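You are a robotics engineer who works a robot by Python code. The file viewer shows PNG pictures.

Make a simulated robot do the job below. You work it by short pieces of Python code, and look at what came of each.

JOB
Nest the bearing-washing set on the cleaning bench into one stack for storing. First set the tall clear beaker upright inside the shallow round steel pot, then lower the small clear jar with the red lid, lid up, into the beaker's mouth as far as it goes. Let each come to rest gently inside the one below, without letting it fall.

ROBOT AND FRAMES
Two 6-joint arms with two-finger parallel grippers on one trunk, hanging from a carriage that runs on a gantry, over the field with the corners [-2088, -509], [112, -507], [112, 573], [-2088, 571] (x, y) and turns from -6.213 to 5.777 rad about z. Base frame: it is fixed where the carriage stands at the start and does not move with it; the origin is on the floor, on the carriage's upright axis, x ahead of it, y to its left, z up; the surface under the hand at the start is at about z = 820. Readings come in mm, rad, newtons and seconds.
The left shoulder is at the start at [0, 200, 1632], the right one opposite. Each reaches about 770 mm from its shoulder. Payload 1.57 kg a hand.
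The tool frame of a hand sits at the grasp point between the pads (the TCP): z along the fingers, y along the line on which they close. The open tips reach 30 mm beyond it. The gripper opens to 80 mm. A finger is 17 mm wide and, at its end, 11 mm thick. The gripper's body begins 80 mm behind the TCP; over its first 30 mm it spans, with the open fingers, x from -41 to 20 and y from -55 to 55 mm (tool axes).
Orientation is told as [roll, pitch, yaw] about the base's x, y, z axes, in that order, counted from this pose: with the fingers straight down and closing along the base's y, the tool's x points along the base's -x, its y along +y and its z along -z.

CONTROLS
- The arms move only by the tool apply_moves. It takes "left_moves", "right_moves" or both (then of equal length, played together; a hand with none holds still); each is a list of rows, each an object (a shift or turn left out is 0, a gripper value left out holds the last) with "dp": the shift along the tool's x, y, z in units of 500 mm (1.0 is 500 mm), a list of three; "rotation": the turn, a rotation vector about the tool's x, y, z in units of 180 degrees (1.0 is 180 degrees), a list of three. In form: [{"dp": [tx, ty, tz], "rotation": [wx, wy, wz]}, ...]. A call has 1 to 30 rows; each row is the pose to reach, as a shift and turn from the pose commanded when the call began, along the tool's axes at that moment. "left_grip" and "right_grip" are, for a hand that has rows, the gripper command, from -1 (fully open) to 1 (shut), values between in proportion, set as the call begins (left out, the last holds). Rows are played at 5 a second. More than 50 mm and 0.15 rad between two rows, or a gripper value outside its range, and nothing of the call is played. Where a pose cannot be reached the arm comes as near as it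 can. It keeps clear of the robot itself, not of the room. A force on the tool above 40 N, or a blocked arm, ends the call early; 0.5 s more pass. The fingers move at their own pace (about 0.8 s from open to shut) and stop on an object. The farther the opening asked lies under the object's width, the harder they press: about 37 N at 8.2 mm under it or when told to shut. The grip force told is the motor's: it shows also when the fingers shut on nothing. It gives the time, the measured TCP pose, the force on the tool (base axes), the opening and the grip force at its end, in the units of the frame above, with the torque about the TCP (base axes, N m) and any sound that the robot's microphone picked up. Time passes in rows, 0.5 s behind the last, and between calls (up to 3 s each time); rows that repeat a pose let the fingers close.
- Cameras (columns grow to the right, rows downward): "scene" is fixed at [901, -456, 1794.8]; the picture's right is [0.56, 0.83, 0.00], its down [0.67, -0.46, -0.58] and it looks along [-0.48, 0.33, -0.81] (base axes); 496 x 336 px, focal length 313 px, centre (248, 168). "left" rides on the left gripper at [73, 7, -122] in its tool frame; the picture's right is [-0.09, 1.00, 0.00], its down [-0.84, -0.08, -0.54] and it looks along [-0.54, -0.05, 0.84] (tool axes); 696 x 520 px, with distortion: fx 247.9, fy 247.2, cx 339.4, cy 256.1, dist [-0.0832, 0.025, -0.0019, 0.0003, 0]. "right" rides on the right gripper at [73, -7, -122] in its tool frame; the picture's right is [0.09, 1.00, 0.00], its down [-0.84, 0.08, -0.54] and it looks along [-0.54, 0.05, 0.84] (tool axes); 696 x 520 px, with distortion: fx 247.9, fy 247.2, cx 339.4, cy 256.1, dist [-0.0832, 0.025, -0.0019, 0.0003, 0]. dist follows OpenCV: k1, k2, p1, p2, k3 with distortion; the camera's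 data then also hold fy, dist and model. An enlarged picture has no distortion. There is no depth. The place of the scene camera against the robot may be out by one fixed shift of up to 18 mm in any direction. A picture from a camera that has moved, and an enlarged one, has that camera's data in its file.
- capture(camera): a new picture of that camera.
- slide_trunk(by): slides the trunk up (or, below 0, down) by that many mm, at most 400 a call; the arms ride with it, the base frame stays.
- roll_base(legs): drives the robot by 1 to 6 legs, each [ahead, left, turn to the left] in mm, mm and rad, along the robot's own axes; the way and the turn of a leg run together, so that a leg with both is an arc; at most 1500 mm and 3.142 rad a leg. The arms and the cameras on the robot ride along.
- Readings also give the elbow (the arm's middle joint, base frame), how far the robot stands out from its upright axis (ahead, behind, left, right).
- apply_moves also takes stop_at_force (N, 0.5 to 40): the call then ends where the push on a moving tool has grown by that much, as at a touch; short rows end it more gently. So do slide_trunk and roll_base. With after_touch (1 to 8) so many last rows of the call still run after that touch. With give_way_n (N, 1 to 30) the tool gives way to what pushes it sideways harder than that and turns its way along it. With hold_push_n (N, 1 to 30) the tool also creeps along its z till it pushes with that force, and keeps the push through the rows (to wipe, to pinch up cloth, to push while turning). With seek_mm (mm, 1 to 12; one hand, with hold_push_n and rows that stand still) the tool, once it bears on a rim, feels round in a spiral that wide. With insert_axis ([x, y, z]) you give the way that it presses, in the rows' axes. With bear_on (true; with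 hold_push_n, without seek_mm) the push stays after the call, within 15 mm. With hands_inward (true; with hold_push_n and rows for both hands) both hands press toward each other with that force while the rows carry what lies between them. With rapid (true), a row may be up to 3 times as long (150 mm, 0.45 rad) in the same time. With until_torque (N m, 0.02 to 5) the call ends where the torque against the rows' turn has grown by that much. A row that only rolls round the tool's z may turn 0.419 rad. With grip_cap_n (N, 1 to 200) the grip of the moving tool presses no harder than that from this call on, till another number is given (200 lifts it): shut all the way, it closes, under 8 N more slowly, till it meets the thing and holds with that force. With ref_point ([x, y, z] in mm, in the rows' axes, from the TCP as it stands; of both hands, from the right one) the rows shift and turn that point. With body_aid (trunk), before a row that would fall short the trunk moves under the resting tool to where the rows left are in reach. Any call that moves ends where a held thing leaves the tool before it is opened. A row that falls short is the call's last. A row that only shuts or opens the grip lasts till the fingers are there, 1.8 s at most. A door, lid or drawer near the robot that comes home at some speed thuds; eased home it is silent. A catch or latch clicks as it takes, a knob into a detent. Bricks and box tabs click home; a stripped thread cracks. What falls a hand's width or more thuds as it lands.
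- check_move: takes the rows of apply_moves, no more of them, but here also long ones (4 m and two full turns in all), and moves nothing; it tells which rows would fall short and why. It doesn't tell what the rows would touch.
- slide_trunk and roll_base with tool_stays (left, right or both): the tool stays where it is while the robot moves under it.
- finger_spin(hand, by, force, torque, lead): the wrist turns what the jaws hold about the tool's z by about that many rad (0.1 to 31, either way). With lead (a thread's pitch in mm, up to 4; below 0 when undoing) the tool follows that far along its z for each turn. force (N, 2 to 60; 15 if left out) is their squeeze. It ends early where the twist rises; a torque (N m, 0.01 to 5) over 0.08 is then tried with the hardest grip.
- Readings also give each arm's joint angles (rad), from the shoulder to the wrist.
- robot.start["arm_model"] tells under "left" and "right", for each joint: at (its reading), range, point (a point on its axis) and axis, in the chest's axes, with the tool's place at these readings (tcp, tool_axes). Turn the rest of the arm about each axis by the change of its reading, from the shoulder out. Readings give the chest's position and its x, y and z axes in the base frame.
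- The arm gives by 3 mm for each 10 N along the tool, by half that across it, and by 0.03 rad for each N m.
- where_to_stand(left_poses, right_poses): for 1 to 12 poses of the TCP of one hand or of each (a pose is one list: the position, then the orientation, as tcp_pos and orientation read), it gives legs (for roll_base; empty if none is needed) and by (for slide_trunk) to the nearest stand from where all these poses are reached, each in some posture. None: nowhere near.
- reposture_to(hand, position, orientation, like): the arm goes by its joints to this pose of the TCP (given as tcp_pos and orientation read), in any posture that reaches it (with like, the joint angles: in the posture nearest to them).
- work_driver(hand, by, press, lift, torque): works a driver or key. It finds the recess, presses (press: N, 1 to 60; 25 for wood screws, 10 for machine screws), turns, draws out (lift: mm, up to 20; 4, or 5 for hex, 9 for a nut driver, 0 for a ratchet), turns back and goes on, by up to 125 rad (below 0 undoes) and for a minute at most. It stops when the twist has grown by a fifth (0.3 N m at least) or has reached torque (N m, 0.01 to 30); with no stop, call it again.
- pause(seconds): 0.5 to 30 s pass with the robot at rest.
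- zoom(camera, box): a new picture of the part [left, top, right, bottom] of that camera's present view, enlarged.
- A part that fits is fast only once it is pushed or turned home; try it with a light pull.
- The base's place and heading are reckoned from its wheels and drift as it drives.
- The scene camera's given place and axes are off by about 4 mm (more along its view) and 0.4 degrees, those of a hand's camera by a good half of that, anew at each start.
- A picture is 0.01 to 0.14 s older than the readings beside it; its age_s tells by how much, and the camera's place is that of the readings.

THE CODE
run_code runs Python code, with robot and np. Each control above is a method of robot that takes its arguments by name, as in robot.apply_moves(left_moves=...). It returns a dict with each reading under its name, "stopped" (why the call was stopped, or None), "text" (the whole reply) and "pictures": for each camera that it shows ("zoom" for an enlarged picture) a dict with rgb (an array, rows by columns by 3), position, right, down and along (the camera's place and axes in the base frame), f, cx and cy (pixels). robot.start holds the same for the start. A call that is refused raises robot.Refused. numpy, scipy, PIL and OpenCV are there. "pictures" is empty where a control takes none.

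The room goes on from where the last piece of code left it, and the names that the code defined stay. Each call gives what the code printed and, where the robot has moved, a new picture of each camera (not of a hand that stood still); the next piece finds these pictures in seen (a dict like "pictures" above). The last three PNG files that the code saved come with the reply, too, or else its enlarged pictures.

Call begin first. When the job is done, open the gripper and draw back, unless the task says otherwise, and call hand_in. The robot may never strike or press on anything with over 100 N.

Request:
begin()

```text
The code runs in /workdir/runs/start0.
time: 0.0
left_tcp_pos: [229.5, 199.5, 999.9]
left_orientation: [-0.001, -0.5, -0.001]
left_ft_force: [0.3, 0.2, 0.1]
left_torque: [0.0, -0.02, 0.02]
left_width: 80.1
left_gripper_force: 0.1
left_joint angles: [0.0, -0.347, 0.0, 1.44, 0.0, -0.592, 0.0]
left_elbow: [-71.5, 200.3, 1335.0]
right_tcp_pos: [298.0, -395.9, 999.8]
right_orientation: [0.001, 0.0, 0.0]
right_ft_force: [-0.2, -0.3, 0.3]
right_torque: [-0.02, 0.0, -0.01]
right_width: 80.0
right_gripper_force: 0.1
right_joint angles: [0.581, 0.531, 0.0, 0.429, 0.0, -0.96, -0.581]
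right_elbow: [150.9, -298.6, 1385.9]
trunk travel left (down, up): [-631.0, 5.0]
robot x, y, heading: [-1.0, 1.5, 0.001]
stands out: [348.0, 132.0, 263.0, 450.0]
chest position: [-1.1, -0.1, 1631.3]
chest axes: [[1.0, 0.0, 0.0], [0.0, 1.0, 0.0], [0.0, 0.0, 1.0]]
at 0 s; pictures: scene, right, left
```

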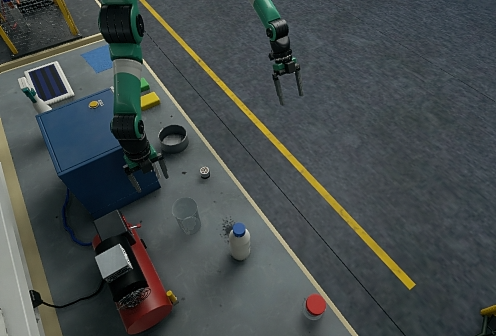

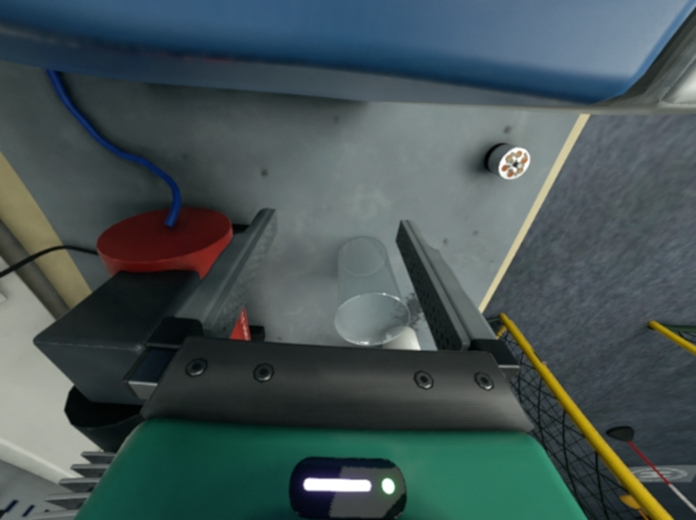

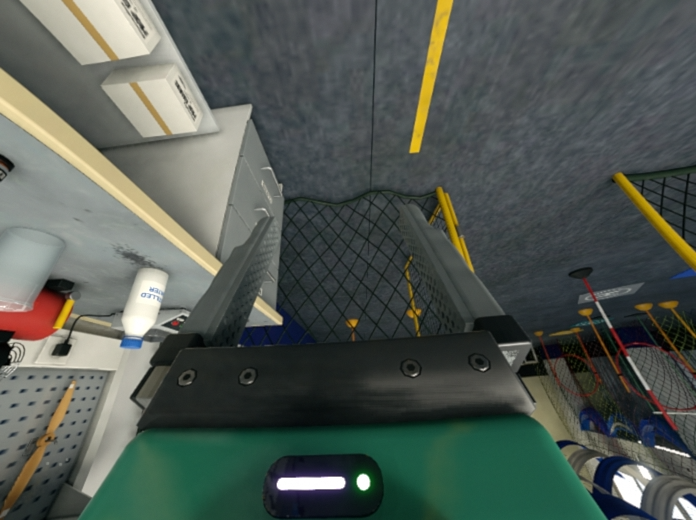

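```python
import numpy as np, cv2
from PIL import Image
print(robot.start.keys())
for k,v in robot.start.items():
    if k not in('pictures','text'): print(k,v)
for c,p in robot.start['pictures'].items():
    print(c,{k:v for k,v in p.items() if k!='rgb'})
z1=robot.zoom(camera='scene',box=[130,100,270,270])
z2=robot.zoom(camera='scene',box=[270,270,360,336])
z3=robot.zoom(camera='scene',box=[140,110,220,170])
for z in(z1,z2,z3):
    print({k:(v if k!='rgb' else v.shape) for k,v in z['pictures']['zoom'].items()})
```

```text
dict_keys(['stopped', 'text', 'time', 'left_tcp_pos', 'left_orientation', 'left_ft_force', 'left_torque', 'left_width', 'left_gripper_force', 'left_joint angles', 'left_elbow', 'right_tcp_pos', 'right_orientation', 'right_ft_force', 'right_torque', 'right_width', 'right_gripper_force', 'right_joint angles', 'right_elbow', 'trunk travel left (down, up)', 'robot x, y, heading', 'stands out', 'chest position', 'chest axes', 'pictures', 'arm_model'])
stopped None
time 0.0
left_tcp_pos [229.5, 199.5, 999.9]
left_orientation [-0.001, -0.5, -0.001]
left_ft_force [0.3, 0.2, 0.1]
left_torque [0.0, -0.02, 0.02]
left_width 80.1
left_gripper_force 0.1
left_joint angles [0.0, -0.347, 0.0, 1.44, 0.0, -0.592, 0.0]
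left_elbow [-71.5, 200.3, 1335.0]
right_tcp_pos [298.0, -395.9, 999.8]
right_orientation [0.001, 0.0, 0.0]
right_ft_force [-0.2, -0.3, 0.3]
right_torque [-0.02, 0.0, -0.01]
right_width 80.0
right_gripper_force 0.1
right_joint angles [0.581, 0.531, 0.0, 0.429, 0.0, -0.96, -0.581]
right_elbow [150.9, -298.6, 1385.9]
trunk travel left (down, up) [-631.0, 5.0]
robot x, y, heading [-1.0, 1.5, 0.001]
stands out [348.0, 132.0, 263.0, 450.0]
chest position [-1.1, -0.1, 1631.3]
chest axes [[1.0, 0.0, 0.0], [0.0, 1.0, 0.0], [0.0, 0.0, 1.0]]
arm_model {'left': {'at': [-0.00052, -0.34802, 0.0, 1.43937, 0.00017, -0.59079, 0.00017], 'range': [[-1.8675, 1.8675], [-1.15192, 2.16421], [0.0, 0.0], [0.03491, 2.56563], [-2.86234, 2.86234], [-0.95993, 2.00713], [-3.00197, 3.00197]], 'point': [[0.0, 199.6, 95.2], [0.0, 199.6, 0.0], [-31.0, 199.6, -85.4], [-71.9, 199.6, -296.1], [-20.5, 199.6, -360.5], [121.3, 199.5, -434.2], [154.9, 199.5, -495.6]], 'axis': [[0.0, 0.0, 1.0], [-0.0005, -1.0, 0.0], [0.0, 0.0, 0.0], [-0.0005, -1.0, 0.0], [-0.8873, 0.0004, 0.4613], [-0.0004, -1.0, 0.0002], [-0.4799, 0.0003, 0.8773]], 'slides': [False, False, False, False, False, False, False], 'tcp': [229.3, 199.4, -631.6], 'tool_axes': [[-0.8773, 0.0001, -0.4799], [0.0002, 1.0, -0.0002], [0.4799, -0.0003, -0.8773]]}, 'right': {'at': [0.58102, 0.53058, 0.0, 0.42953, 0.0, -0.95993, -0.58119], 'range': [[-1.8675, 1.8675], [-1.15192, 2.16421], [0.0, 0.0], [0.03491, 2.56563], [-2.86234, 2.86234], [-0.95993, 2.00713], [-3.00197, 3.00197]], 'point': [[0.0, -199.6, 95.2], [0.0, -199.6, 0.0], [38.4, -224.8, -78.4], [152.2, -299.5, -244.3], [187.7, -322.8, -314.8], [297.2, -394.7, -406.5], [297.2, -394.7, -476.5]], 'axis': [[0.0, 0.0, -1.0], [-0.5489, -0.8359, 0.0], [0.0, 0.0, 0.0], [-0.5489, -0.8359, 0.0], [0.6848, -0.4497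, -0.5734], [-0.5489, -0.8359, 0.0], [0.0001, -0.0001, -1.0]], 'slides': [False, False, False, False, False, False, False], 'tcp': [297.2, -394.8, -631.5], 'tool_axes': [[-1.0, -0.0001, -0.0001], [-0.0001, 1.0, -0.0001], [0.0001, -0.0001, -1.0]]}}
scene {'position': array([ 901. , -456. , 1794.8]), 'right': array([0.5608, 0.8279, 0.    ]), 'down': array([ 0.6727, -0.4557, -0.5829]), 'along': array([-0.4826,  0.3269, -0.8125]), 'f': 313.4, 'cx': 248.0, 'cy': 168.0, 'age_s': 0.09}
right {'position': array([ 225.4, -401.8, 1121.4]), 'right': array([-9.220e-02,  9.957e-01, -7.000e-04]), 'down': array([0.8373, 0.0779, 0.5412]), 'along': array([ 0.5389,  0.0493, -0.8409]), 'f': 247.9, 'cx': 339.4, 'cy': 256.1, 'fy': 247.2, 'dist': array([-0.0832,  0.025 , -0.0019,  0.0003,  0.    ]), 'model': 'radial', 'age_s': 0.022}
left {'position': array([ 107.2,  205.2, 1071.9]), 'right': array([0.0824, 0.9956, 0.0437]), 'down': array([ 0.474 , -0.0777,  0.8771]), 'along': array([ 0.8767, -0.0516, -0.4784]), 'f': 247.9, 'cx': 339.4, 'cy': 256.1, 'fy': 247.2, 'dist': array([-0.0832,  0.025 , -0.0019,  0.0003,  0.    ]), 'model': 'radial', 'age_s': 0.027}
{'position': array([ 901. , -456. , 1794.8]), 'right': array([0.5608, 0.8279, 0.    ]), 'down': array([ 0.6727, -0.4557, -0.5829]), 'along': array([-0.4826,  0.3269, -0.8125]), 'f': 619.4, 'cx': 342.9, 'cy': 134.4, 'age_s': 0.09, 'rgb': (336, 496, 3)}
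{'position': array([ 901. , -456. , 1794.8]), 'right': array([0.5608, 0.8279, 0.    ]), 'down': array([ 0.6727, -0.4557, -0.5829]), 'along': array([-0.4826,  0.3269, -0.8125]), 'f': 1595.5, 'cx': -93.1, 'cy': -519.3, 'age_s': 0.09, 'rgb': (336, 496, 3)}
{'position': array([ 901. , -456. , 1794.8]), 'right': array([0.5608, 0.8279, 0.    ]), 'down': array([ 0.6727, -0.4557, -0.5829]), 'along': array([-0.4826,  0.3269, -0.8125]), 'f': 1755.0, 'cx': 628.8, 'cy': 324.8, 'age_s': 0.09, 'rgb': (336, 496, 3)}
at 0 s; pictures: 002_zoom.png, 003_zoom.png, 004_zoom.png
```

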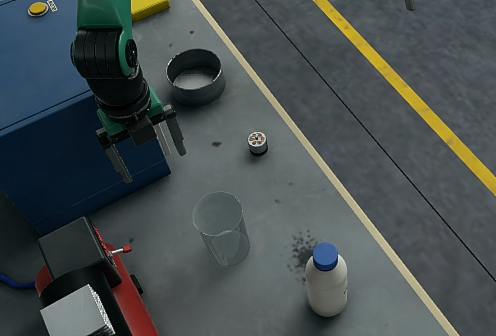

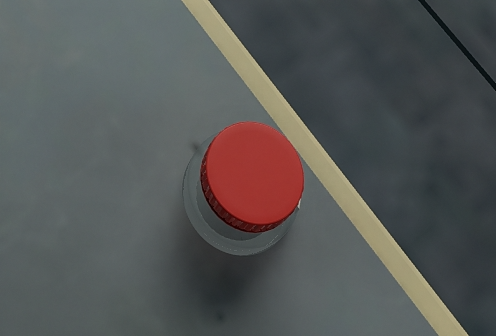

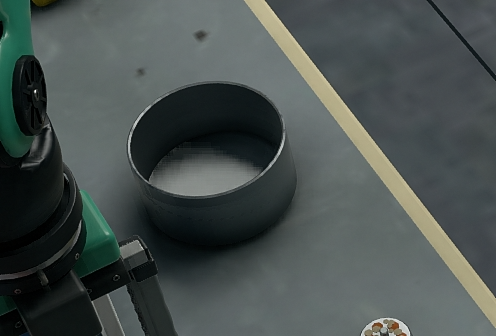

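```python
from scipy.spatial.transform import Rotation as Rot
def ray(p,u,v):
    if 'dist' in p and p.get('dist') is not None:
        K=np.array([[p['f'],0,p['cx']],[0,p.get('fy',p['f']),p['cy']],[0,0,1.]])
        xy=cv2.undistortPointsIter(np.array([[[u,v]]],float),K,np.array(p['dist']),None,None,(3,50,1e-9))[0,0]
    else:
        xy=((u-p['cx'])/p['f'],(v-p['cy'])/p.get('fy',p['f']))
    d=np.array(p['along'])+xy[0]*np.array(p['right'])+xy[1]*np.array(p['down'])
    return np.array(p['position']),d/np.linalg.norm(d)
def hit(p,u,v,z):
    o,d=ray(p,u,v); return o+d*(z-o[2])/d[2]
def proj(p,P):
    P=np.atleast_2d(P)-np.array(p['position'])
    c=np.stack([P@p['right'],P@p['down'],P@p['along']],1)
    K=np.array([[p['f'],0,p['cx']],[0,p.get('fy',p['f']),p['cy']],[0,0,1.]])
    dist=np.array(p['dist']) if p.get('dist') is not None else np.zeros(5)
    return cv2.projectPoints(c,np.zeros(3),np.zeros(3),K,dist)[0][:,0]
def tri(*obs):
    A=np.zeros((3,3));b=np.zeros(3)
    for p,u,v in obs:
        o,d=ray(p,u,v);M=np.eye(3)-np.outer(d,d);A+=M;b+=M@o
    return np.linalg.solve(A,b)
Z1,Z2,Z3=[z['pictures']['zoom'] for z in(z1,z2,z3)]
S0=robot.start['pictures']
np.set_printoptions(precision=1,suppress=True)
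print('beaker bottom',hit(Z1,227,245,820),hit(S0['right'],362,256,820))
print('beaker top',tri((Z1,217.5,213),(S0['right'],372,319)))
print('motor top',tri((Z1,257.5,140),(S0['right'],513,163)))
print('pot bottom',hit(Z3,220,187,820),hit(Z3,143,190,820),hit(Z3,297,180,820))
print('pot top', hit(Z3,206,140,865),hit(Z3,127,145,865),hit(Z3,285,133,865))
print('jar',hit(Z2,242,195,820),hit(Z2,182,195,820),hit(Z2,254,173,880),hit(Z2,205,173,880),hit(Z2,304,173,880))
print('bottle',hit(Z1,328,297,820))
print('edge',hit(S0['scene'],350,330,820),hit(S0['scene'],160,85,820))
print('blue box',hit(S0['scene'],160,188,820),hit(S0['scene'],92,220,820))
z=robot.zoom(camera='right',box=[300,210,460,360])
z=robot.zoom(camera='left',box=[0,190,200,390])
z=robot.zoom(camera='scene',box=[160,185,220,245])
```

```text
beaker bottom [ 403.9 -359.6  820. ] [ 415.4 -351.6  820. ]
beaker top [ 410.9 -355.1  945.5]
motor top [ 262.4 -214.2  854. ]
pot bottom [  54.2 -240.1  820. ] [  25.5 -287.5  820. ] [  79.6 -190.8  820. ]
pot top [  48.7 -238.8  865. ] [  21.7 -286.9  865. ] [  74.  -189.6  865. ]
jar [ 843.2 -186.5  820. ] [ 824.  -214.8  820. ] [ 842.  -190.4  880. ] [ 827.2 -212.3  880. ] [ 857.1 -168.2  880. ]
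bottle [ 578.4 -266.8  820. ]
edge [ 942.7 -140.2  820. ] [-310.9 -137.4  820. ]
blue box [ 215.9 -381.   820. ] [ 204.  -628.4  820. ]
at 0 s; pictures: 005_zoom.png, 006_zoom.png, 007_zoom.png
```

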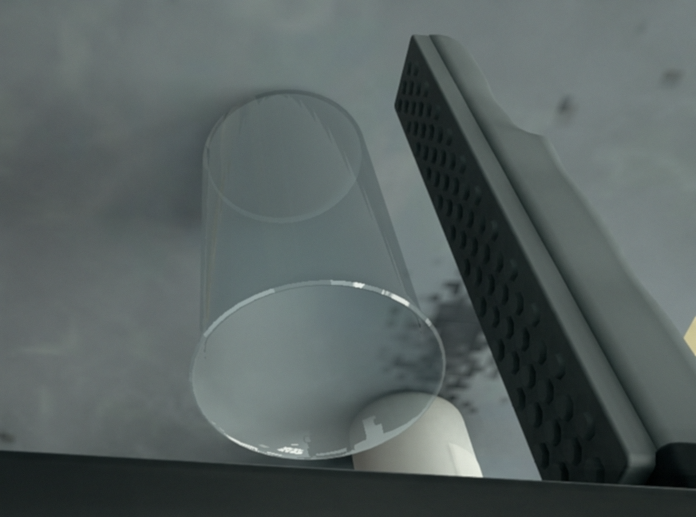

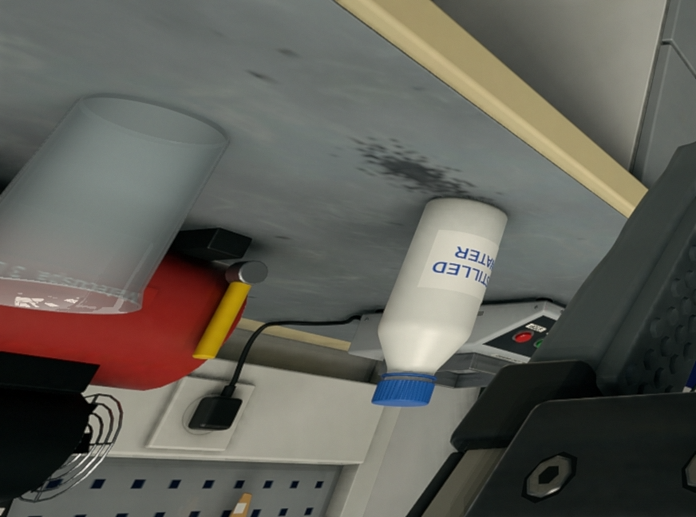

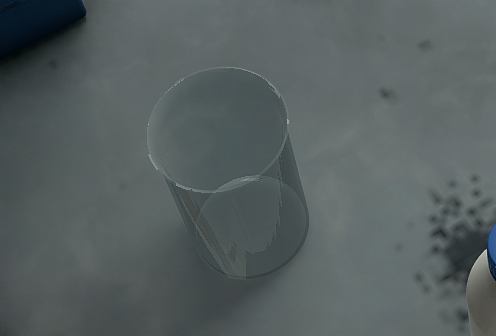

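```python
from scipy.optimize import least_squares
ZR=robot.zoom(camera='right',box=[300,210,460,360])['pictures']['zoom']
ZL=robot.zoom(camera='left',box=[0,190,200,390])['pictures']['zoom']
ZS=z['pictures']['zoom']
def circ_fit(P):
    P=np.array(P)[:,:2]
    A=np.c_[2*P,np.ones(len(P))];s=np.linalg.lstsq(A,(P**2).sum(1),rcond=None)[0]
    r=np.sqrt(s[2]+s[0]**2+s[1]**2)
    return s[:2],r,np.std(np.linalg.norm(P-s[:2],axis=1))
def cf(p,pts,z): return circ_fit([hit(p,u,v,z) for u,v in pts])
topR=[(191,375),(202,335),(240,302),(290,284),(335,281),(380,289),(415,308),(445,365),(432,405),(380,445),(310,460),(250,452),(210,423)]
botR=[(203,160),(215,122),(250,97),(290,89),(330,100),(357,125),(363,155),(345,197),(310,218),(275,222),(235,210),(210,185)]
topS=[(147,135),(160,97),(190,74),(225,67),(260,77),(282,100),(289,125),(280,155),(250,182),(210,193),(175,184),(153,162)]
botS=[(310,225),(300,255),(275,274),(245,280),(215,271),(196,245),(205,200),(250,177),(290,187)]
for zz in (920,930,940,950,960): print(zz,cf(ZR,topR,zz),cf(ZS,topS,zz))
for zz in (810,820,830): print(zz,cf(ZR,botR,zz),cf(ZS,botS,zz))
lid=[(205,173),(215,142),(250,122),(285,136),(304,178),(293,210),(262,225),(225,212)]
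jb=[(182,195),(190,225),(215,248),(245,255),(275,245),(295,222),(190,162)]
for zz in (860,880,900,920): print(zz,cf(Z2,lid,zz))
for zz in (820,840,860): print(zz,cf(Z2,jb,zz))
pt=[(127,145),(145,108),(180,87),(215,81),(255,90),(280,112),(285,135),(272,168),(240,191),(195,199),(155,191),(135,172)]
for zz in (850,860,870,880): print(zz,cf(Z3,pt,zz))
```

```text
920 (array([ 442.5, -343.3]), np.float64(44.70480918764908), np.float64(0.43241979063558633)) (array([ 397.4, -356.2]), np.float64(39.77004666875457), np.float64(0.5013321610063075))
930 (array([ 431.7, -346.2]), np.float64(42.48510664605864), np.float64(0.41094909596648105)) (array([ 403.2, -357.3]), np.float64(39.315427936832826), np.float64(0.4956013406930209))
940 (array([ 420.9, -349.1]), np.float64(40.265404104468516), np.float64(0.38947840129735833)) (array([ 409. , -358.5]), np.float64(38.86080920490856), np.float64(0.48987052037972456))
950 (array([ 410.1, -352. ]), np.float64(38.04570156287321), np.float64(0.36800770662824195)) (array([ 414.7, -359.6]), np.float64(38.40619047298397), np.float64(0.4841397000664049))
960 (array([ 399.4, -355. ]), np.float64(35.82599902128213), np.float64(0.34653701195911557)) (array([ 420.5, -360.7]), np.float64(37.95157174105788), np.float64(0.47840887975313146))
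810 (array([ 423. , -349.3]), np.float64(35.74597113559073), np.float64(0.31581666256159246)) (array([ 406.9, -357.6]), np.float64(34.87335633480752), np.float64(0.6429369738089986))
820 (array([ 416.6, -350.9]), np.float64(34.59805940997349), np.float64(0.30567483010939145)) (array([ 411.9, -358.6]), np.float64(34.51924020630521), np.float64(0.6364083692820866))
830 (array([ 410.3, -352.6]), np.float64(33.450147684367195), np.float64(0.29553299765720087)) (array([ 416.9, -359.6]), np.float64(34.16512407780625), np.float64(0.6298797647552035))
860 (array([ 840.9, -184.3]), np.float64(26.7601027032792), np.float64(0.5348726393418903))
880 (array([ 842.2, -190.1]), np.float64(26.1875716227833), np.float64(0.5234290655434579))
900 (array([ 843.5, -195.9]), np.float64(25.615040542264452), np.float64(0.51198549174496))
920 (array([ 844.8, -201.7]), np.float64(25.042509461746366), np.float64(0.5005419179464234))
820 (array([ 842.1, -188.1]), np.float64(32.106572136098386), np.float64(0.8391325501071694))
840 (array([ 843.3, -193.6]), np.float64(31.447840660197766), np.float64(0.8219160431291691))
860 (array([ 844.5, -199.1]), np.float64(30.789109184271933), np.float64(0.8046995361511645))
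850 (array([  34.1, -234.6]), np.float64(56.543347377220236), np.float64(0.6121040341312909))
860 (array([  43.2, -237. ]), np.float64(55.94487841683597), np.float64(0.6056253716191825))
870 (array([  52.4, -239.3]), np.float64(55.34640945645064), np.float64(0.5991467091070766))
880 (array([  61.6, -241.6]), np.float64(54.747940496066455), np.float64(0.5926680465949957))
at 0 s; pictures: 008_zoom.png, 009_zoom.png
```

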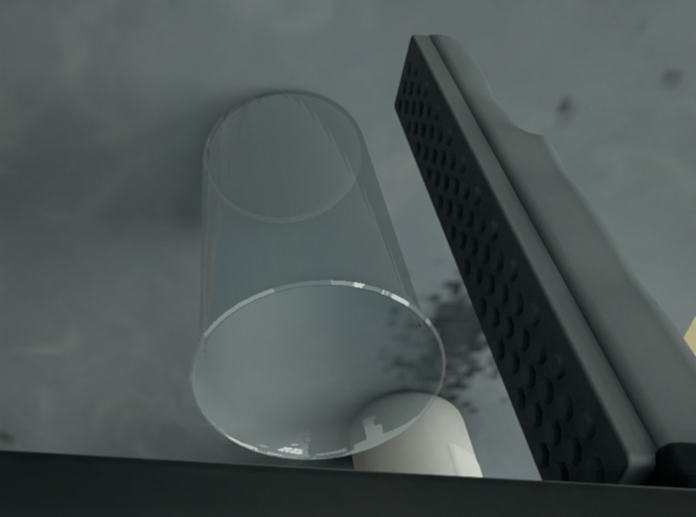

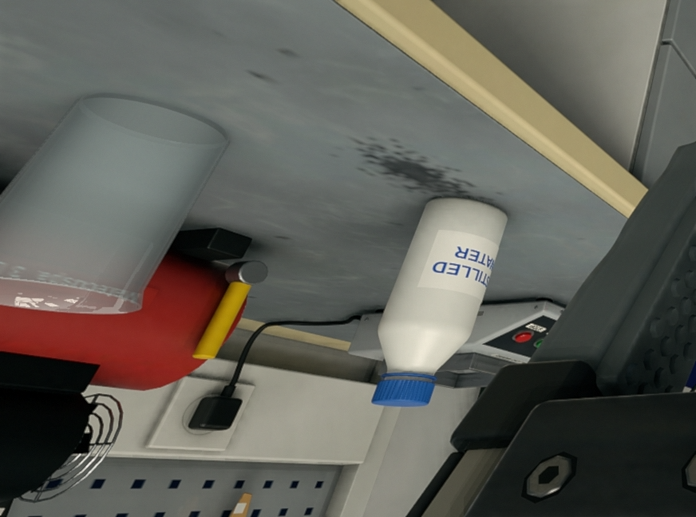

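```python
R0=np.diag([-1.,1,-1])
def Rof(o): return Rot.from_euler('xyz',o).as_matrix()@R0
def oof(R): return Rot.from_matrix(R@R0).as_euler('xyz')
ST=dict(robot.start)
def upd(r):
    for k,v in r.items():
        if k not in('pictures','text'): ST[k]=v
    return r
def pose(h): return np.array(ST[h+'_tcp_pos'],float),Rof(ST[h+'_orientation'])
def rows_to(h,way,step=30.,astep=0.1,frm=None):
    p0,Ra=pose(h) if frm is None else frm
    rows=[];pp,Rp=p0,Ra
    for p,R in way:
        p=np.array(p,float) if p is not None else pp
        R=Rp if R is None else (np.array(R) if np.ndim(R)==2 else Rof(R))
        w=Rot.from_matrix(Rp.T@R).as_rotvec()
        n=max(1,int(np.ceil(max(np.linalg.norm(p-pp)/step,np.linalg.norm(w)/astep))))
        for i in range(1,n+1):
            pi=pp+(p-pp)*i/n;Ri=Rp@Rot.from_rotvec(w*i/n).as_matrix()
            rows.append({'dp':list(map(float,Ra.T@(pi-p0)/500)),'rotation':list(map(float,Rot.from_matrix(Ra.T@Ri).as_rotvec()/np.pi))})
        pp,Rp=p,R
    return rows
def brief(r,h):
    print('stopped',r['stopped'],'| t',r.get('time'),h,'pos',ST[h+'_tcp_pos'],'ori',ST[h+'_orientation'],'F',ST[h+'_ft_force'],'T',ST[h+'_torque'],'w',ST[h+'_width'],'gf',ST[h+'_gripper_force'],'q',ST[h+'_joint angles'])
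def chk(h,way,**k):
    r=robot.check_move(**{h+'_moves':rows_to(h,way,**k)});print(r['text']);return r
def go(h,way,step=30.,astep=0.1,hold=0,grip=None,**k):
    rows=rows_to(h,way,step,astep);rows+= [rows[-1]]*hold
    a={h+'_moves':rows}
    if grip is not None:a[h+'_grip']=grip
    r=upd(robot.apply_moves(**a,**k));brief(r,h);return r
for h in('right','left'):
  for o in([0,0,0],[0,-0.3,0],[0,-0.6,0],[0,-1.0,0],[0,-1.5,0]):
    try:
        r=robot.where_to_stand(**{h+'_poses':[[847,-185,900]+o,[847,-185,960]+o]});print(h,o,r['text'])
    except Exception as e: print(e)
```

```text
right [0, 0, 0] legs: None
by: None
right [0, -0.3, 0] legs: None
by: None
right [0, -0.6, 0] legs: [[112.2, -450.1, 0.0], [0.0, 0.0, 1.571]]
by: -500.0
right [0, -1.0, 0] legs: [[111.9, 74.9, 0.0], [0.0, 0.0, 1.047]]
by: -500.0
right [0, -1.5, 0] legs: [[112.0, -0.1, 0.0], [0.0, 0.0, 0.524]]
by: -600.0
left [0, 0, 0] legs: None
by: None
left [0, -0.3, 0] legs: None
by: None
left [0, -0.6, 0] legs: [[111.9, 74.9, 0.0], [0.0, 0.0, -1.571]]
by: -500.0
left [0, -1.0, 0] legs: [[112.0, -75.1, 0.0], [0.0, 0.0, -1.047]]
by: -600.0
left [0, -1.5, 0] legs: [[112.1, -300.1, 0.0], [0.0, 0.0, -0.524]]
by: -600.0
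at 0 s; pictures: scene
```

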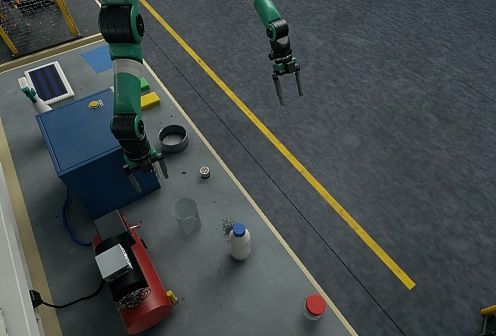

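```python
way=[([330,120,1050],[0,-0.6,-0.5])]
chk('left',way)
r=go('left',way)
P=r['pictures']['left']
uv=proj(P,[847,-182,860])[0];print(uv)
z=robot.zoom(camera='left',box=[uv[0]-58,uv[1]-44,uv[0]+58,uv[1]+44]);ZJ1=z['pictures']['zoom']
```

```text
every row is in reach
stopped None | t 1.9 left pos [329.8, 120.2, 1049.4] ori [0.001, -0.598, -0.5] F [0.1, -0.4, 0.6] T [0.01, 0.01, -0.02] w 80.1 gf 0.0 q [-0.087, -0.108, 0.0, 1.424, 0.326, -0.784, -0.581]
Traceback (most recent call last):
  File "code5", line 4, in <module>
    P=r['pictures']['left']
      ~~~~~~~~~~~~~^^^^^^^^
KeyError: 'left'
at 2 s; pictures: scene, left
```

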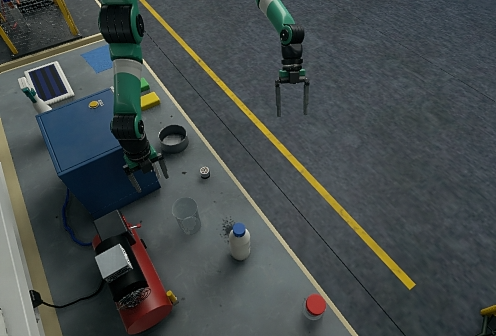

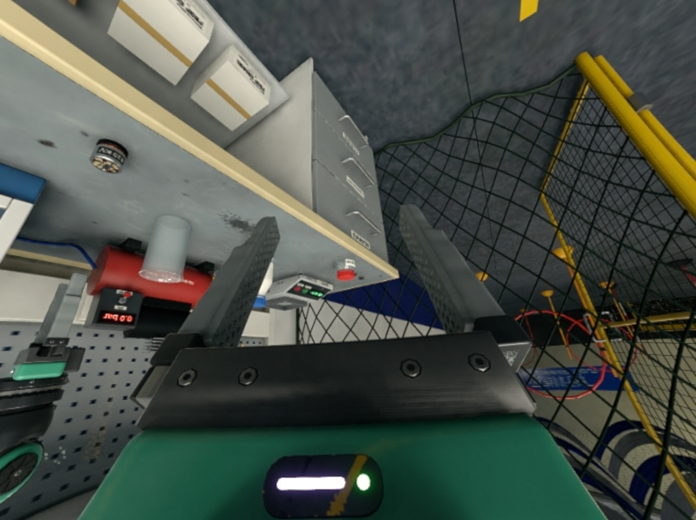

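```python
def cap(c): return robot.capture(camera=c)['pictures'][c]
def zm(c,box): return robot.zoom(camera=c,box=[float(b) for b in box])['pictures']['zoom']
def zat(c,P3,w=116,p=None):
    p=p or cap(c); uv=proj(p,P3)[0]; H,W=p['rgb'].shape[:2]; h=w*H/W
    l=min(max(uv[0]-w/2,0),W-w);t=min(max(uv[1]-h/2,0),H-h)
    return zm(c,[l,t,l+w,t+h])
PL1=seen['left']
ZJ1=zat('left',[847,-182,860],p=PL1)
print({k:v for k,v in ZJ1.items() if k!='rgb'})
```

```text
{'position': array([ 221.4,  185.9, 1109.3]), 'right': array([0.5, 0.8, 0.1]), 'down': array([ 0.3, -0.3,  0.9]), 'along': array([ 0.8, -0.5, -0.4]), 'f': 1459.6, 'cx': 311.9, 'cy': 160.0, 'age_s': 0.012}
at 2 s; pictures: 024_zoom.png
```

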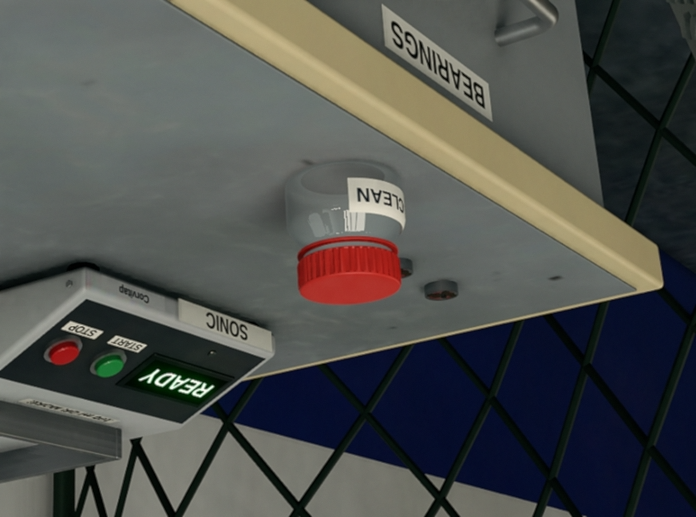

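```python
print('lid top centre',tri((Z2,254,173),(ZJ1,350,287)))
lidJ=[(299,289),(310,299),(330,303),(350,304),(375,301),(395,293),(401,285),(385,275),(350,272),(320,276)]
for zz in (870,875,880,885): print(zz,cf(ZJ1,lidJ,zz))
def width_at(p,a,b,C):
    out=[]
    for u,v in(a,b):
        o,d=ray(p,u,v);n=np.cross(d,[0,0,1.]);n/=np.linalg.norm(n);out.append((np.array([C[0],C[1],0])-o)@n)
    return out,abs(out[0]-out[1])
C=[847,-184]
print('body',width_at(ZJ1,(285,200),(406,200),C),'lid',width_at(ZJ1,(298,270),(401,268),C))
print('bottom',hit(ZJ1,345,160,820))
im=Image.fromarray(ZJ1['rgb']).crop((260,140,430,320)).resize((850,900),Image.BICUBIC);im.save('a.png')
ZJS=zm('scene',[290,290,340,324]);Image.fromarray(ZJS['rgb']).resize((992,672),Image.BICUBIC).save('b.png')
ZBL=zat('left',[416,-352,880],p=PL1);Image.fromarray(ZBL['rgb']).save('c.png')
```

```text
lid top centre [ 844.2 -185.2  875.8]
870 (array([ 867.1, -193.3]), np.float64(27.612167954152717), np.float64(0.7848751698682898))
875 (array([ 853.6, -185.4]), np.float64(27.035231724433267), np.float64(0.7684757722531673))
880 (array([ 840.1, -177.5]), np.float64(26.458295494726784), np.float64(0.7520763746380807))
885 (array([ 826.6, -169.5]), np.float64(25.88135926500855), np.float64(0.7356769770229692))
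body ([np.float64(-29.553775927474724), np.float64(34.800540985323316)], np.float64(64.35431691279804)) lid ([np.float64(-24.537852777746657), np.float64(29.27086732904208)], np.float64(53.80872010678874))
bottom [ 817.1 -162.1  820. ]
at 2 s; pictures: a.png, b.png, c.png
```

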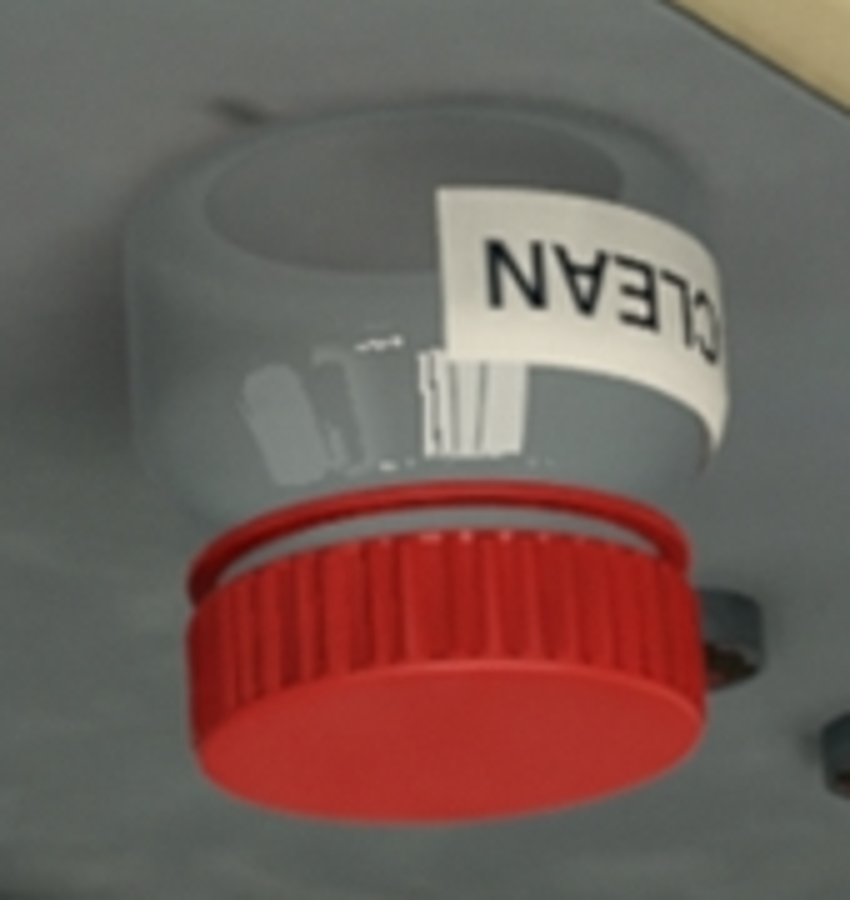

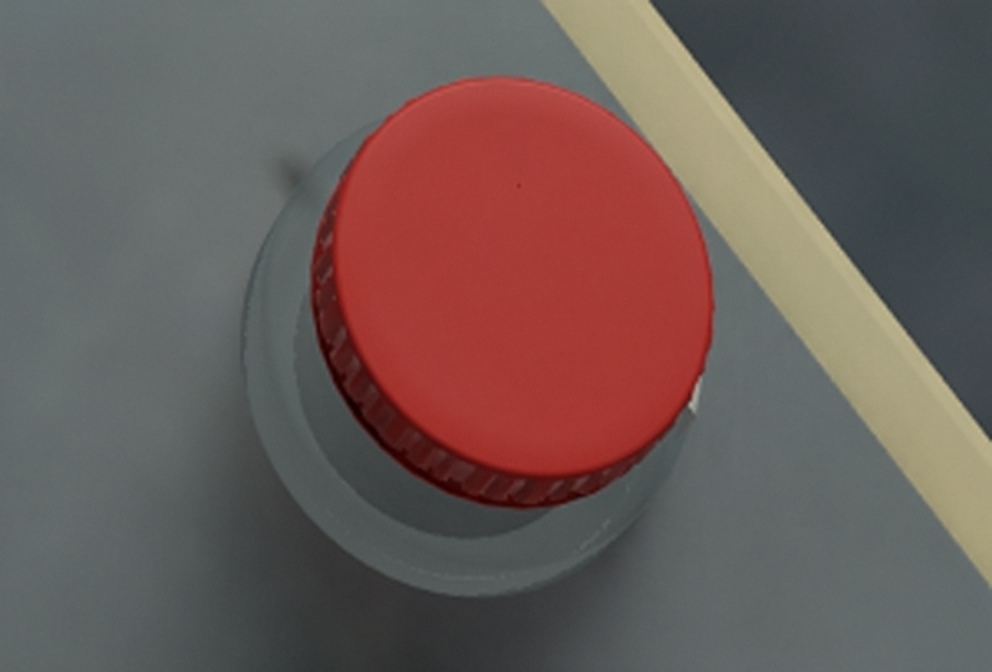

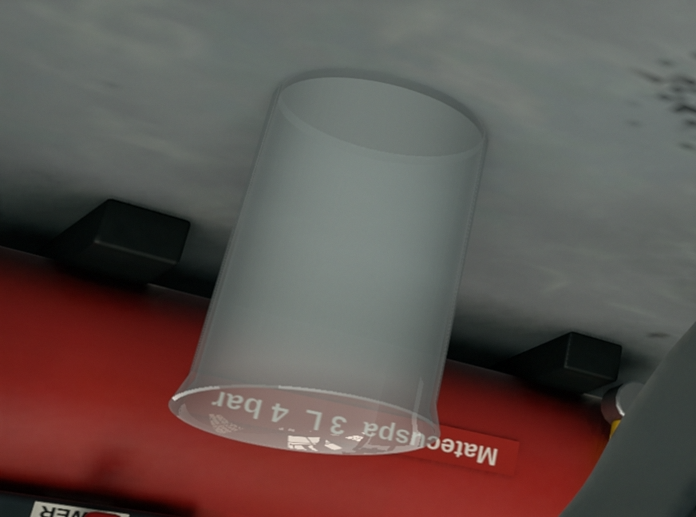

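```python
def prof(p,u,v,C):
    o,d=ray(p,u,v);n=np.cross(d,[0,0,1.]);n/=np.linalg.norm(n);c=np.array([C[0],C[1],0.])
    t=((c-o)[:2]@d[:2])/(d[:2]@d[:2]);return round(float((c-o)@n),1),round(float((o+t*d)[2]),1)
C=[416,-352]
for uv in[(273,95),(240,212),(215,300),(193,370),(169,402),(487,140),(470,235),(452,335),(438,405),(440,442)]: print(uv,prof(ZBL,*uv,C))
Image.fromarray(ZBL['rgb']).crop((150,340,460,480)).resize((1240,560),Image.BICUBIC).save('a.png')
g=ZBL['rgb'].astype(float).mean(2)
for v in (150,200,250,300): print(v,np.round(g[v,200:280]).astype(int),np.round(g[v,445:495]).astype(int))
ZB2=zm('right',[330,275,425,346]);Image.fromarray(ZB2['rgb']).save('b.png')
```

```text
(273, 95) (-37.1, 822.6)
(240, 212) (-36.9, 871.4)
(215, 300) (-36.8, 905.7)
(193, 370) (-37.3, 931.9)
(169, 402) (-41.0, 944.2)
(487, 140) (32.4, 820.4)
(470, 235) (33.4, 862.8)
(452, 335) (34.4, 904.8)
(438, 405) (34.7, 932.8)
(440, 442) (37.7, 946.8)
150 [ 96  96  95  95  97  96  95  96  94  95  94  95  95  95  94  94  95  93
  95  95  94  94  94  94  93  94  91  93  93  92  93  91  91  92  91  92
  92  92  91  91  92  92  91  90  91  91  91  91  90  89  90  89  88  89
  89  87  84  85  84  92  96  91  95  96  95  96  94  95  93  96  96  96
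  97  98  98 101 102 100 102 103] [102 102 101 101 100  99 100  99  98  97  98  97  97  95  95  94  94  95
  93  94  93  94  96  98  98  96  98  97  95  94  95  94  95  93  92  92
  93  88  86  85  82  82  89  92  94  95  95  96  97  99]
200 [ 89  89  88  90  89  88  91  89  91  91  90  89  90  89  89  90  90  90
  89  88  88  88  88  88  88  88  88  87  87  87  88  87  88  87  88  87
  86  87  88  86  83  81  82  82  92  95  95  95  94  94  94  93  94  94
  94  95  96  96  98  98  98  99 100 100 102 101 103 104 105 105 106 106
 107 106 108 109 110 110 110 112] [107 107 106 104 103 102 102 103  98 100 100 100  98  97  96  95  94  92
  91  91  91  91  92  91  93  93  95  93  90  93  85  84  90  93  93  93
  94  94  95  94  94  96  95  95  96  95  95  96  96  96]
250 [ 37  38  38  38  37  39  40  39  39  40  41  39  42  41  40  40  41  41
  42  42  43  42  42  42  43  51  68  69  72  82  85  82  83  88  92  91
  90  89  90  91  91  90  92  93  94  93  94  95  97  97  99 100 100 101
 102 103 103 103 103 103 106 106 108 109 110 110 110 111 112 113 112 113
 114 114 116 116 117 117 119 118] [101  99  98  99  95  95  95  92  91  93  90  90  90  90  91  91  94  95
  90  89  86  83  88  89  90  89  89  89  90  89  91  89  91  91  91  91
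  90  90  90  91  90  90  90  92  93  92  91  92  93  94]
300 [ 20  20  20  20  20  20  22  22  20  22  38  61  69  71  79  80  77  77
  85  90  88  86  87  87  87  88  88  90  89  90  91  90  93  92  94  95
  95  98  96  99  99 100  99 101 102 102 103 104 103 106 105 106 107 107
 110 110 110 109 111 110 111 111 112 113 112 115 114 114 116 116 116 117
 116 116 116 119 119 117 118 119] [88 88 88 88 89 89 88 88 90 90 82 75 73 73 74 72 71 73 75 74 76 76 75 75
 76 77 77 77 77 79 80 79 81 81 81 81 80 81 80 80 81 81 82 80 80 80 82 81
 83 82]
at 2 s; pictures: a.png, b.png
```

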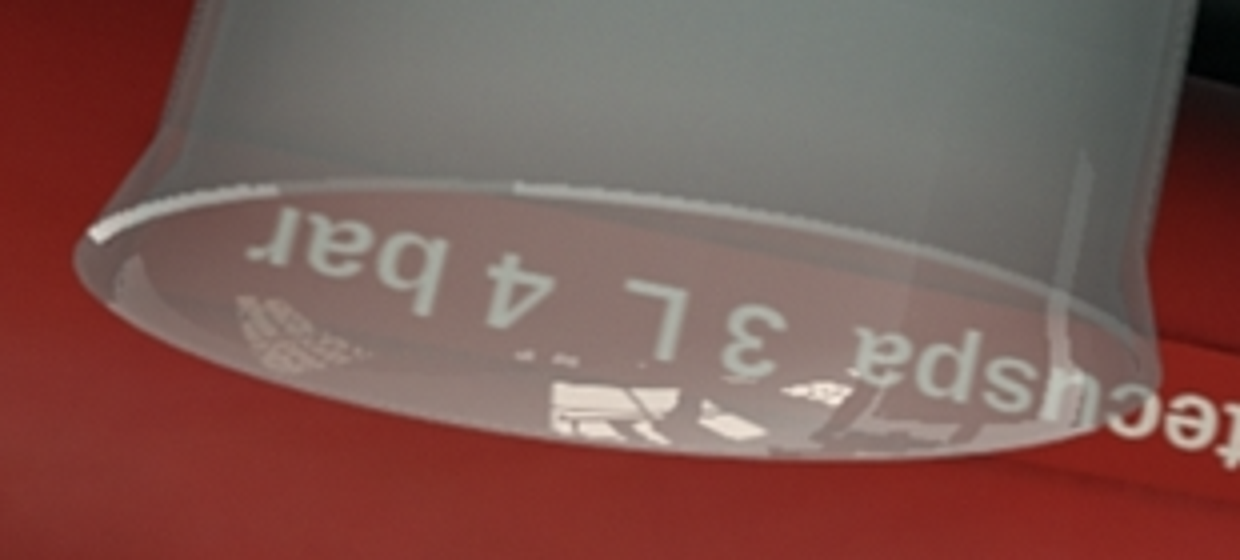

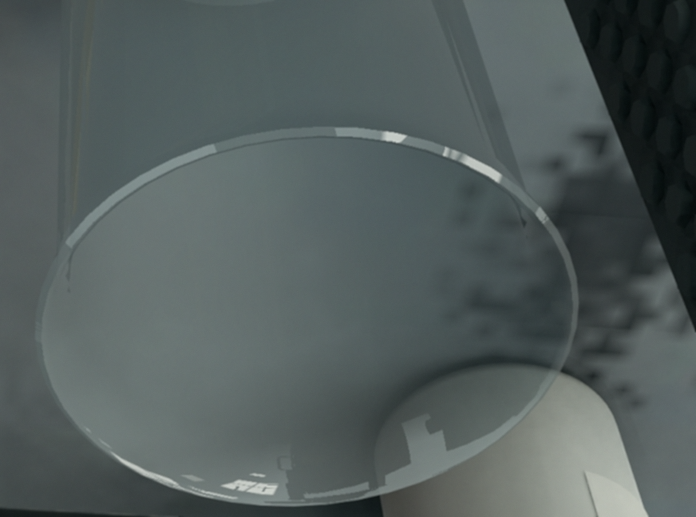

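```python
AM=robot.start['arm_model']
def fk(h,q,chest=None,axes=None,pts=False):
    m=AM[h];R=np.eye(3);t=np.zeros(3);J=[]
    for i in range(7):
        a=np.array(m['axis'][i]);p=np.array(m['point'][i]);J.append(R@p+t)
        if np.linalg.norm(a)<.5: continue
        Ri=Rot.from_rotvec(a/np.linalg.norm(a)*(q[i]-m['at'][i])).as_matrix()
        t=t+R@(p-Ri@p);R=R@Ri
    P=R@np.array(m['tcp'])+t;Rt=R@np.array(m['tool_axes']).T
    c=np.array(ST['chest position'] if chest is None else chest);A=np.array(ST['chest axes']).T if axes is None else axes
    if pts: return c+A@P,A@Rt,[c+A@j for j in J]
    return c+A@P,A@Rt
def Rz(a): return Rot.from_euler('z',a).as_matrix()
def ik(h,p,R,chest=None,head=None,q0=None,n=1):
    R=np.array(R) if np.ndim(R)==2 else Rof(R)
    m=AM[h];idx=[0,1,3,4,5,6];rg=np.array(m['range'])[idx];axes=None if head is None else Rz(head)
    def full(x): q=np.zeros(7);q[idx]=x;return q
    def f(x):
        P,Rt=fk(h,full(x),chest,axes);return np.r_[P-np.array(p),200*Rot.from_matrix(R.T@Rt).as_rotvec()]
    out=[];rs=np.random.RandomState(0)
    for i in range(n):
        x0=np.array(q0 if q0 is not None else ST[h+'_joint angles'])[idx] if i==0 else rs.uniform(rg[:,0],rg[:,1])
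        s=least_squares(f,np.clip(x0,rg[:,0]+1e-4,rg[:,1]-1e-4),bounds=(rg[:,0],rg[:,1]),max_nfev=60)
        e=np.linalg.norm(s.fun)
        if n==1: return full(s.x),e
        if e<1 and not any(np.allclose(full(s.x),o,atol=.05) for o in out): out.append(full(s.x))
    return out
print(fk('left',ST['left_joint angles'])[0],pose('left')[0])
sc=S0['scene']
print('box top',prof(sc,57,178,[204,-628]),prof(sc,35,117,[-100,-628]))
for zz in(1000,1030): print(zz,hit(sc,57,178,zz),hit(sc,35,117,zz),hit(sc,110,88,zz))
way=[([310,-380,1100],[0,-0.1,0]),([320,-280,1180],[0,-0.35,0])]
chk('right',way)
r=go('right',way)
```

```text
[ 329.1  119.6 1049.2] [ 329.8  120.2 1049.4]
box top (-5.0, 1072.1) (-5.7, 1056.0)
1000 [ 133.2 -639.8 1000. ] [-176.8 -635.  1000. ] [-178.3 -361.8 1000. ]
1030 [ 162.1 -632.9 1030. ] [-136.2 -628.2 1030. ] [-137.5 -365.3 1030. ]
right hand would fall short: row 1, 2, 3, 4, 5, 6, 7, 8, 9 (row 1: joint 5 at its end (1 is at the shoulder); short by 25.0 mm and 0.017 rad; no clear posture reaches the last pose from here; it does with the tool turned by [0.244, 0.0, 0.087] rad about the base axes; with body_aid the robot looks for a place from which the rows are in reach)
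stopped None | t 2.2 right pos [298.0, -395.9, 999.8] ori [0.001, 0.0, 0.0] F [-0.4, -0.2, 0.1] T [-0.01, 0.01, 0.0] w 80.0 gf 0.0 q [0.581, 0.531, 0.0, 0.429, 0.0, -0.96, -0.581]
at 2 s; pictures: scene
```

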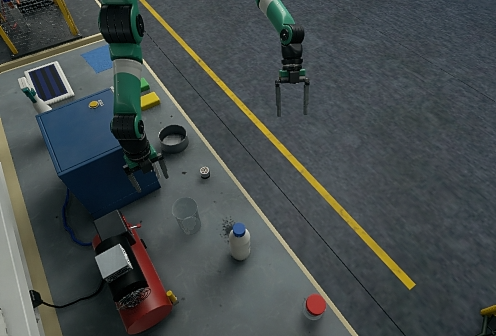

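```python
def qway(h,qs,n=None):
    q=np.array(ST[h+'_joint angles'],float);way=[]
    for qt in qs:
        qt=np.array(qt,float);m=n or max(1,int(np.ceil(np.abs(qt-q).max()/0.09)))
        for i in range(1,m+1): way.append(fk(h,q+(qt-q)*i/m))
        q=qt
    return way
def show(way,every=2):
    for p,R in way[::every]+[way[-1]]: print(p,np.round(oof(R),2).tolist(),'cam',p+R@[73,0,-122])
def ok(h,way,**k):
    r=robot.check_move(**{h+'_moves':rows_to(h,way,**k)})
    g='every row is in reach' in r['text']
    if not g: print(r['text'])
    return g
def sgo(h,way,step=30.,astep=0.1,**k):
    if ok(h,way,step=step,astep=astep): return go(h,way,step,astep,**k)
    raise RuntimeError('not in reach')
way=qway('right',[[0.5,0.53,0,0.75,0,-0.9,-0.5],[0.1,0.1,0,1.6,0,-0.9,-0.1]])
show(way)
r=sgo('right',way,step=48,astep=.14)
```

```text
[ 328.6 -406.8 1015.2] [-0.05, -0.08, 0.0] cam [ 246.  -400.8 1130.8]
[ 391.3 -424.6 1054.7] [-0.14, -0.25, 0.02] cam [ 290.8 -408.8 1154. ]
[ 431.7 -414.2 1083.8] [-0.2, -0.38, 0.04] cam [ 319.1 -394.5 1168.3]
[ 448.8 -379.4 1097.2] [-0.2, -0.47, 0.05] cam [ 328.8 -360.7 1171. ]
[ 459.7 -342.3 1114.5] [-0.2, -0.56, 0.06] cam [ 333.2 -325.7 1177. ]
[ 464.3 -303.8 1135.5] [-0.17, -0.65, 0.06] cam [ 332.2 -290.6 1186.3]
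[ 462.3 -265.1 1160.1] [-0.13, -0.75, 0.05] cam [ 325.9 -256.1 1199. ]
[ 458.9 -245.9 1173.7] [-0.1, -0.79, 0.04] cam [ 320.7 -239.4 1206.6]
stopped None | t 5.6 right pos [458.8, -243.2, 1174.3] ori [-0.104, -0.792, 0.04] F [0.3, 0.8, 0.3] T [-0.02, 0.03, -0.01] w 80.0 gf 0.0 q [0.093, 0.096, 0.0, 1.607, -0.01, -0.904, -0.087]
at 6 s; pictures: scene, right
```

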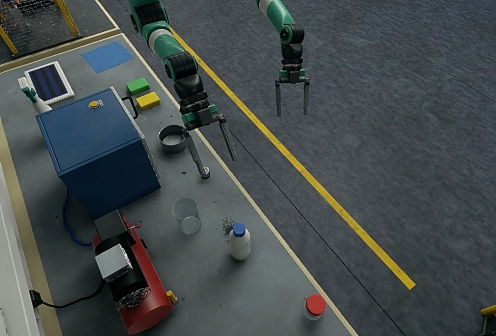

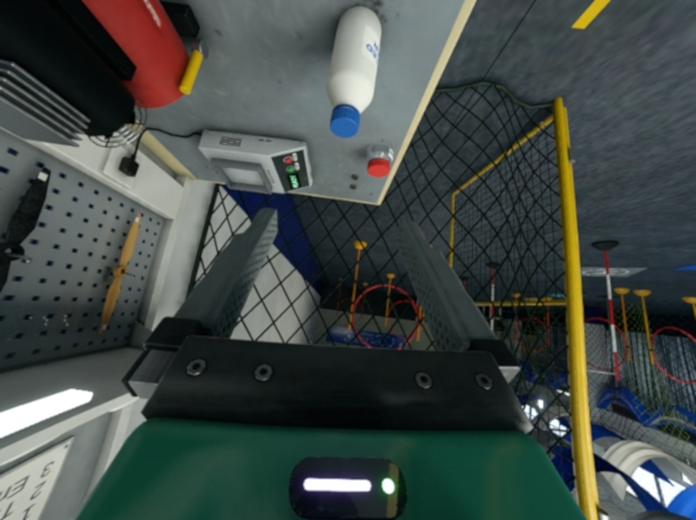

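```python
PR2=seen['right']
ZJ2=zat('right',[847,-183,850],p=PR2)
ZP=zm('scene',[100,70,230,200])
ZP2=zm('scene',[146,120,202,158])
```

```text
at 6 s; pictures: 034_zoom.png, 035_zoom.png, 036_zoom.png
```

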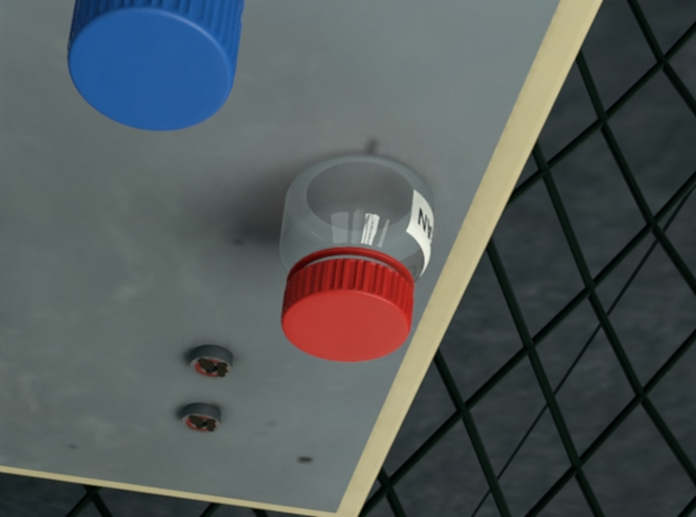

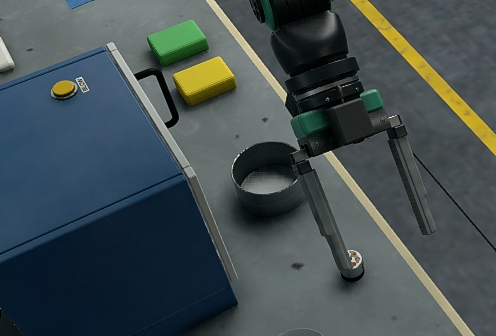

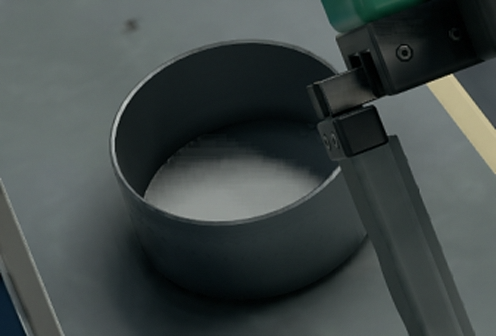

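```python
print('lid top',tri((ZJ1,350,287),(ZJ2,346,325)),'base',tri((ZJ1,343,178),(ZJ2,360,196)))
C=[848,-182]
print('body',width_at(ZJ2,(281,230),(434,225),C),'lid',width_at(ZJ2,(281,318),(413,310),C))
print('bottle top',hit(ZJ2,152,68,965),tri((ZJ2,152,68),(Z1,326,254)))
r=upd(robot.roll_base(legs=[[100,220,0],[0,0,-np.pi/2]]));print(r['text'])
```

```text
lid top [ 843.8 -179.3  878.5] base [ 844.6 -179.7  817.3]
body ([np.float64(-28.49016352612118), np.float64(34.896084183824435)], np.float64(63.386247709945614)) lid ([np.float64(-23.80214868579712), np.float64(29.96146067241749)], np.float64(53.76360935821461))
bottle top [ 611.3 -260.3  965. ] [ 580.9 -262.9  988.8]
time: 11.2
left_tcp_pos: [223.3, -108.2, 1049.4]
left_orientation: [0.0, -0.603, -2.058]
left_ft_force: [0.0, 0.7, -0.4]
left_torque: [0.03, 0.0, 0.0]
left_width: 80.1
left_gripper_force: 0.0
left_joint angles: [-0.084, -0.11, 0.0, 1.424, 0.332, -0.78, -0.586]
left_elbow: [299.4, 224.0, 1327.6]
right_tcp_pos: [-139.2, -241.7, 1173.5]
right_orientation: [-0.102, -0.794, -1.519]
right_ft_force: [-0.6, -0.3, -1.0]
right_torque: [-0.02, 0.0, 0.0]
right_width: 80.0
right_gripper_force: 0.0
right_joint angles: [0.094, 0.096, 0.0, 1.606, -0.007, -0.904, -0.091]
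right_elbow: [-101.2, 151.4, 1332.8]
trunk travel left (down, up): [-631.0, 5.0]
robot x, y, heading: [99.6, 218.1, -1.567]
stands out: [487.0, 94.0, 268.0, 298.0]
chest position: [100.6, 219.2, 1630.7]
chest axes: [[0.0088, -1.0, 0.0], [1.0, 0.0088, 0.0], [0.0, 0.0, 1.0]]
at 11 s; pictures: scene, right, left
```

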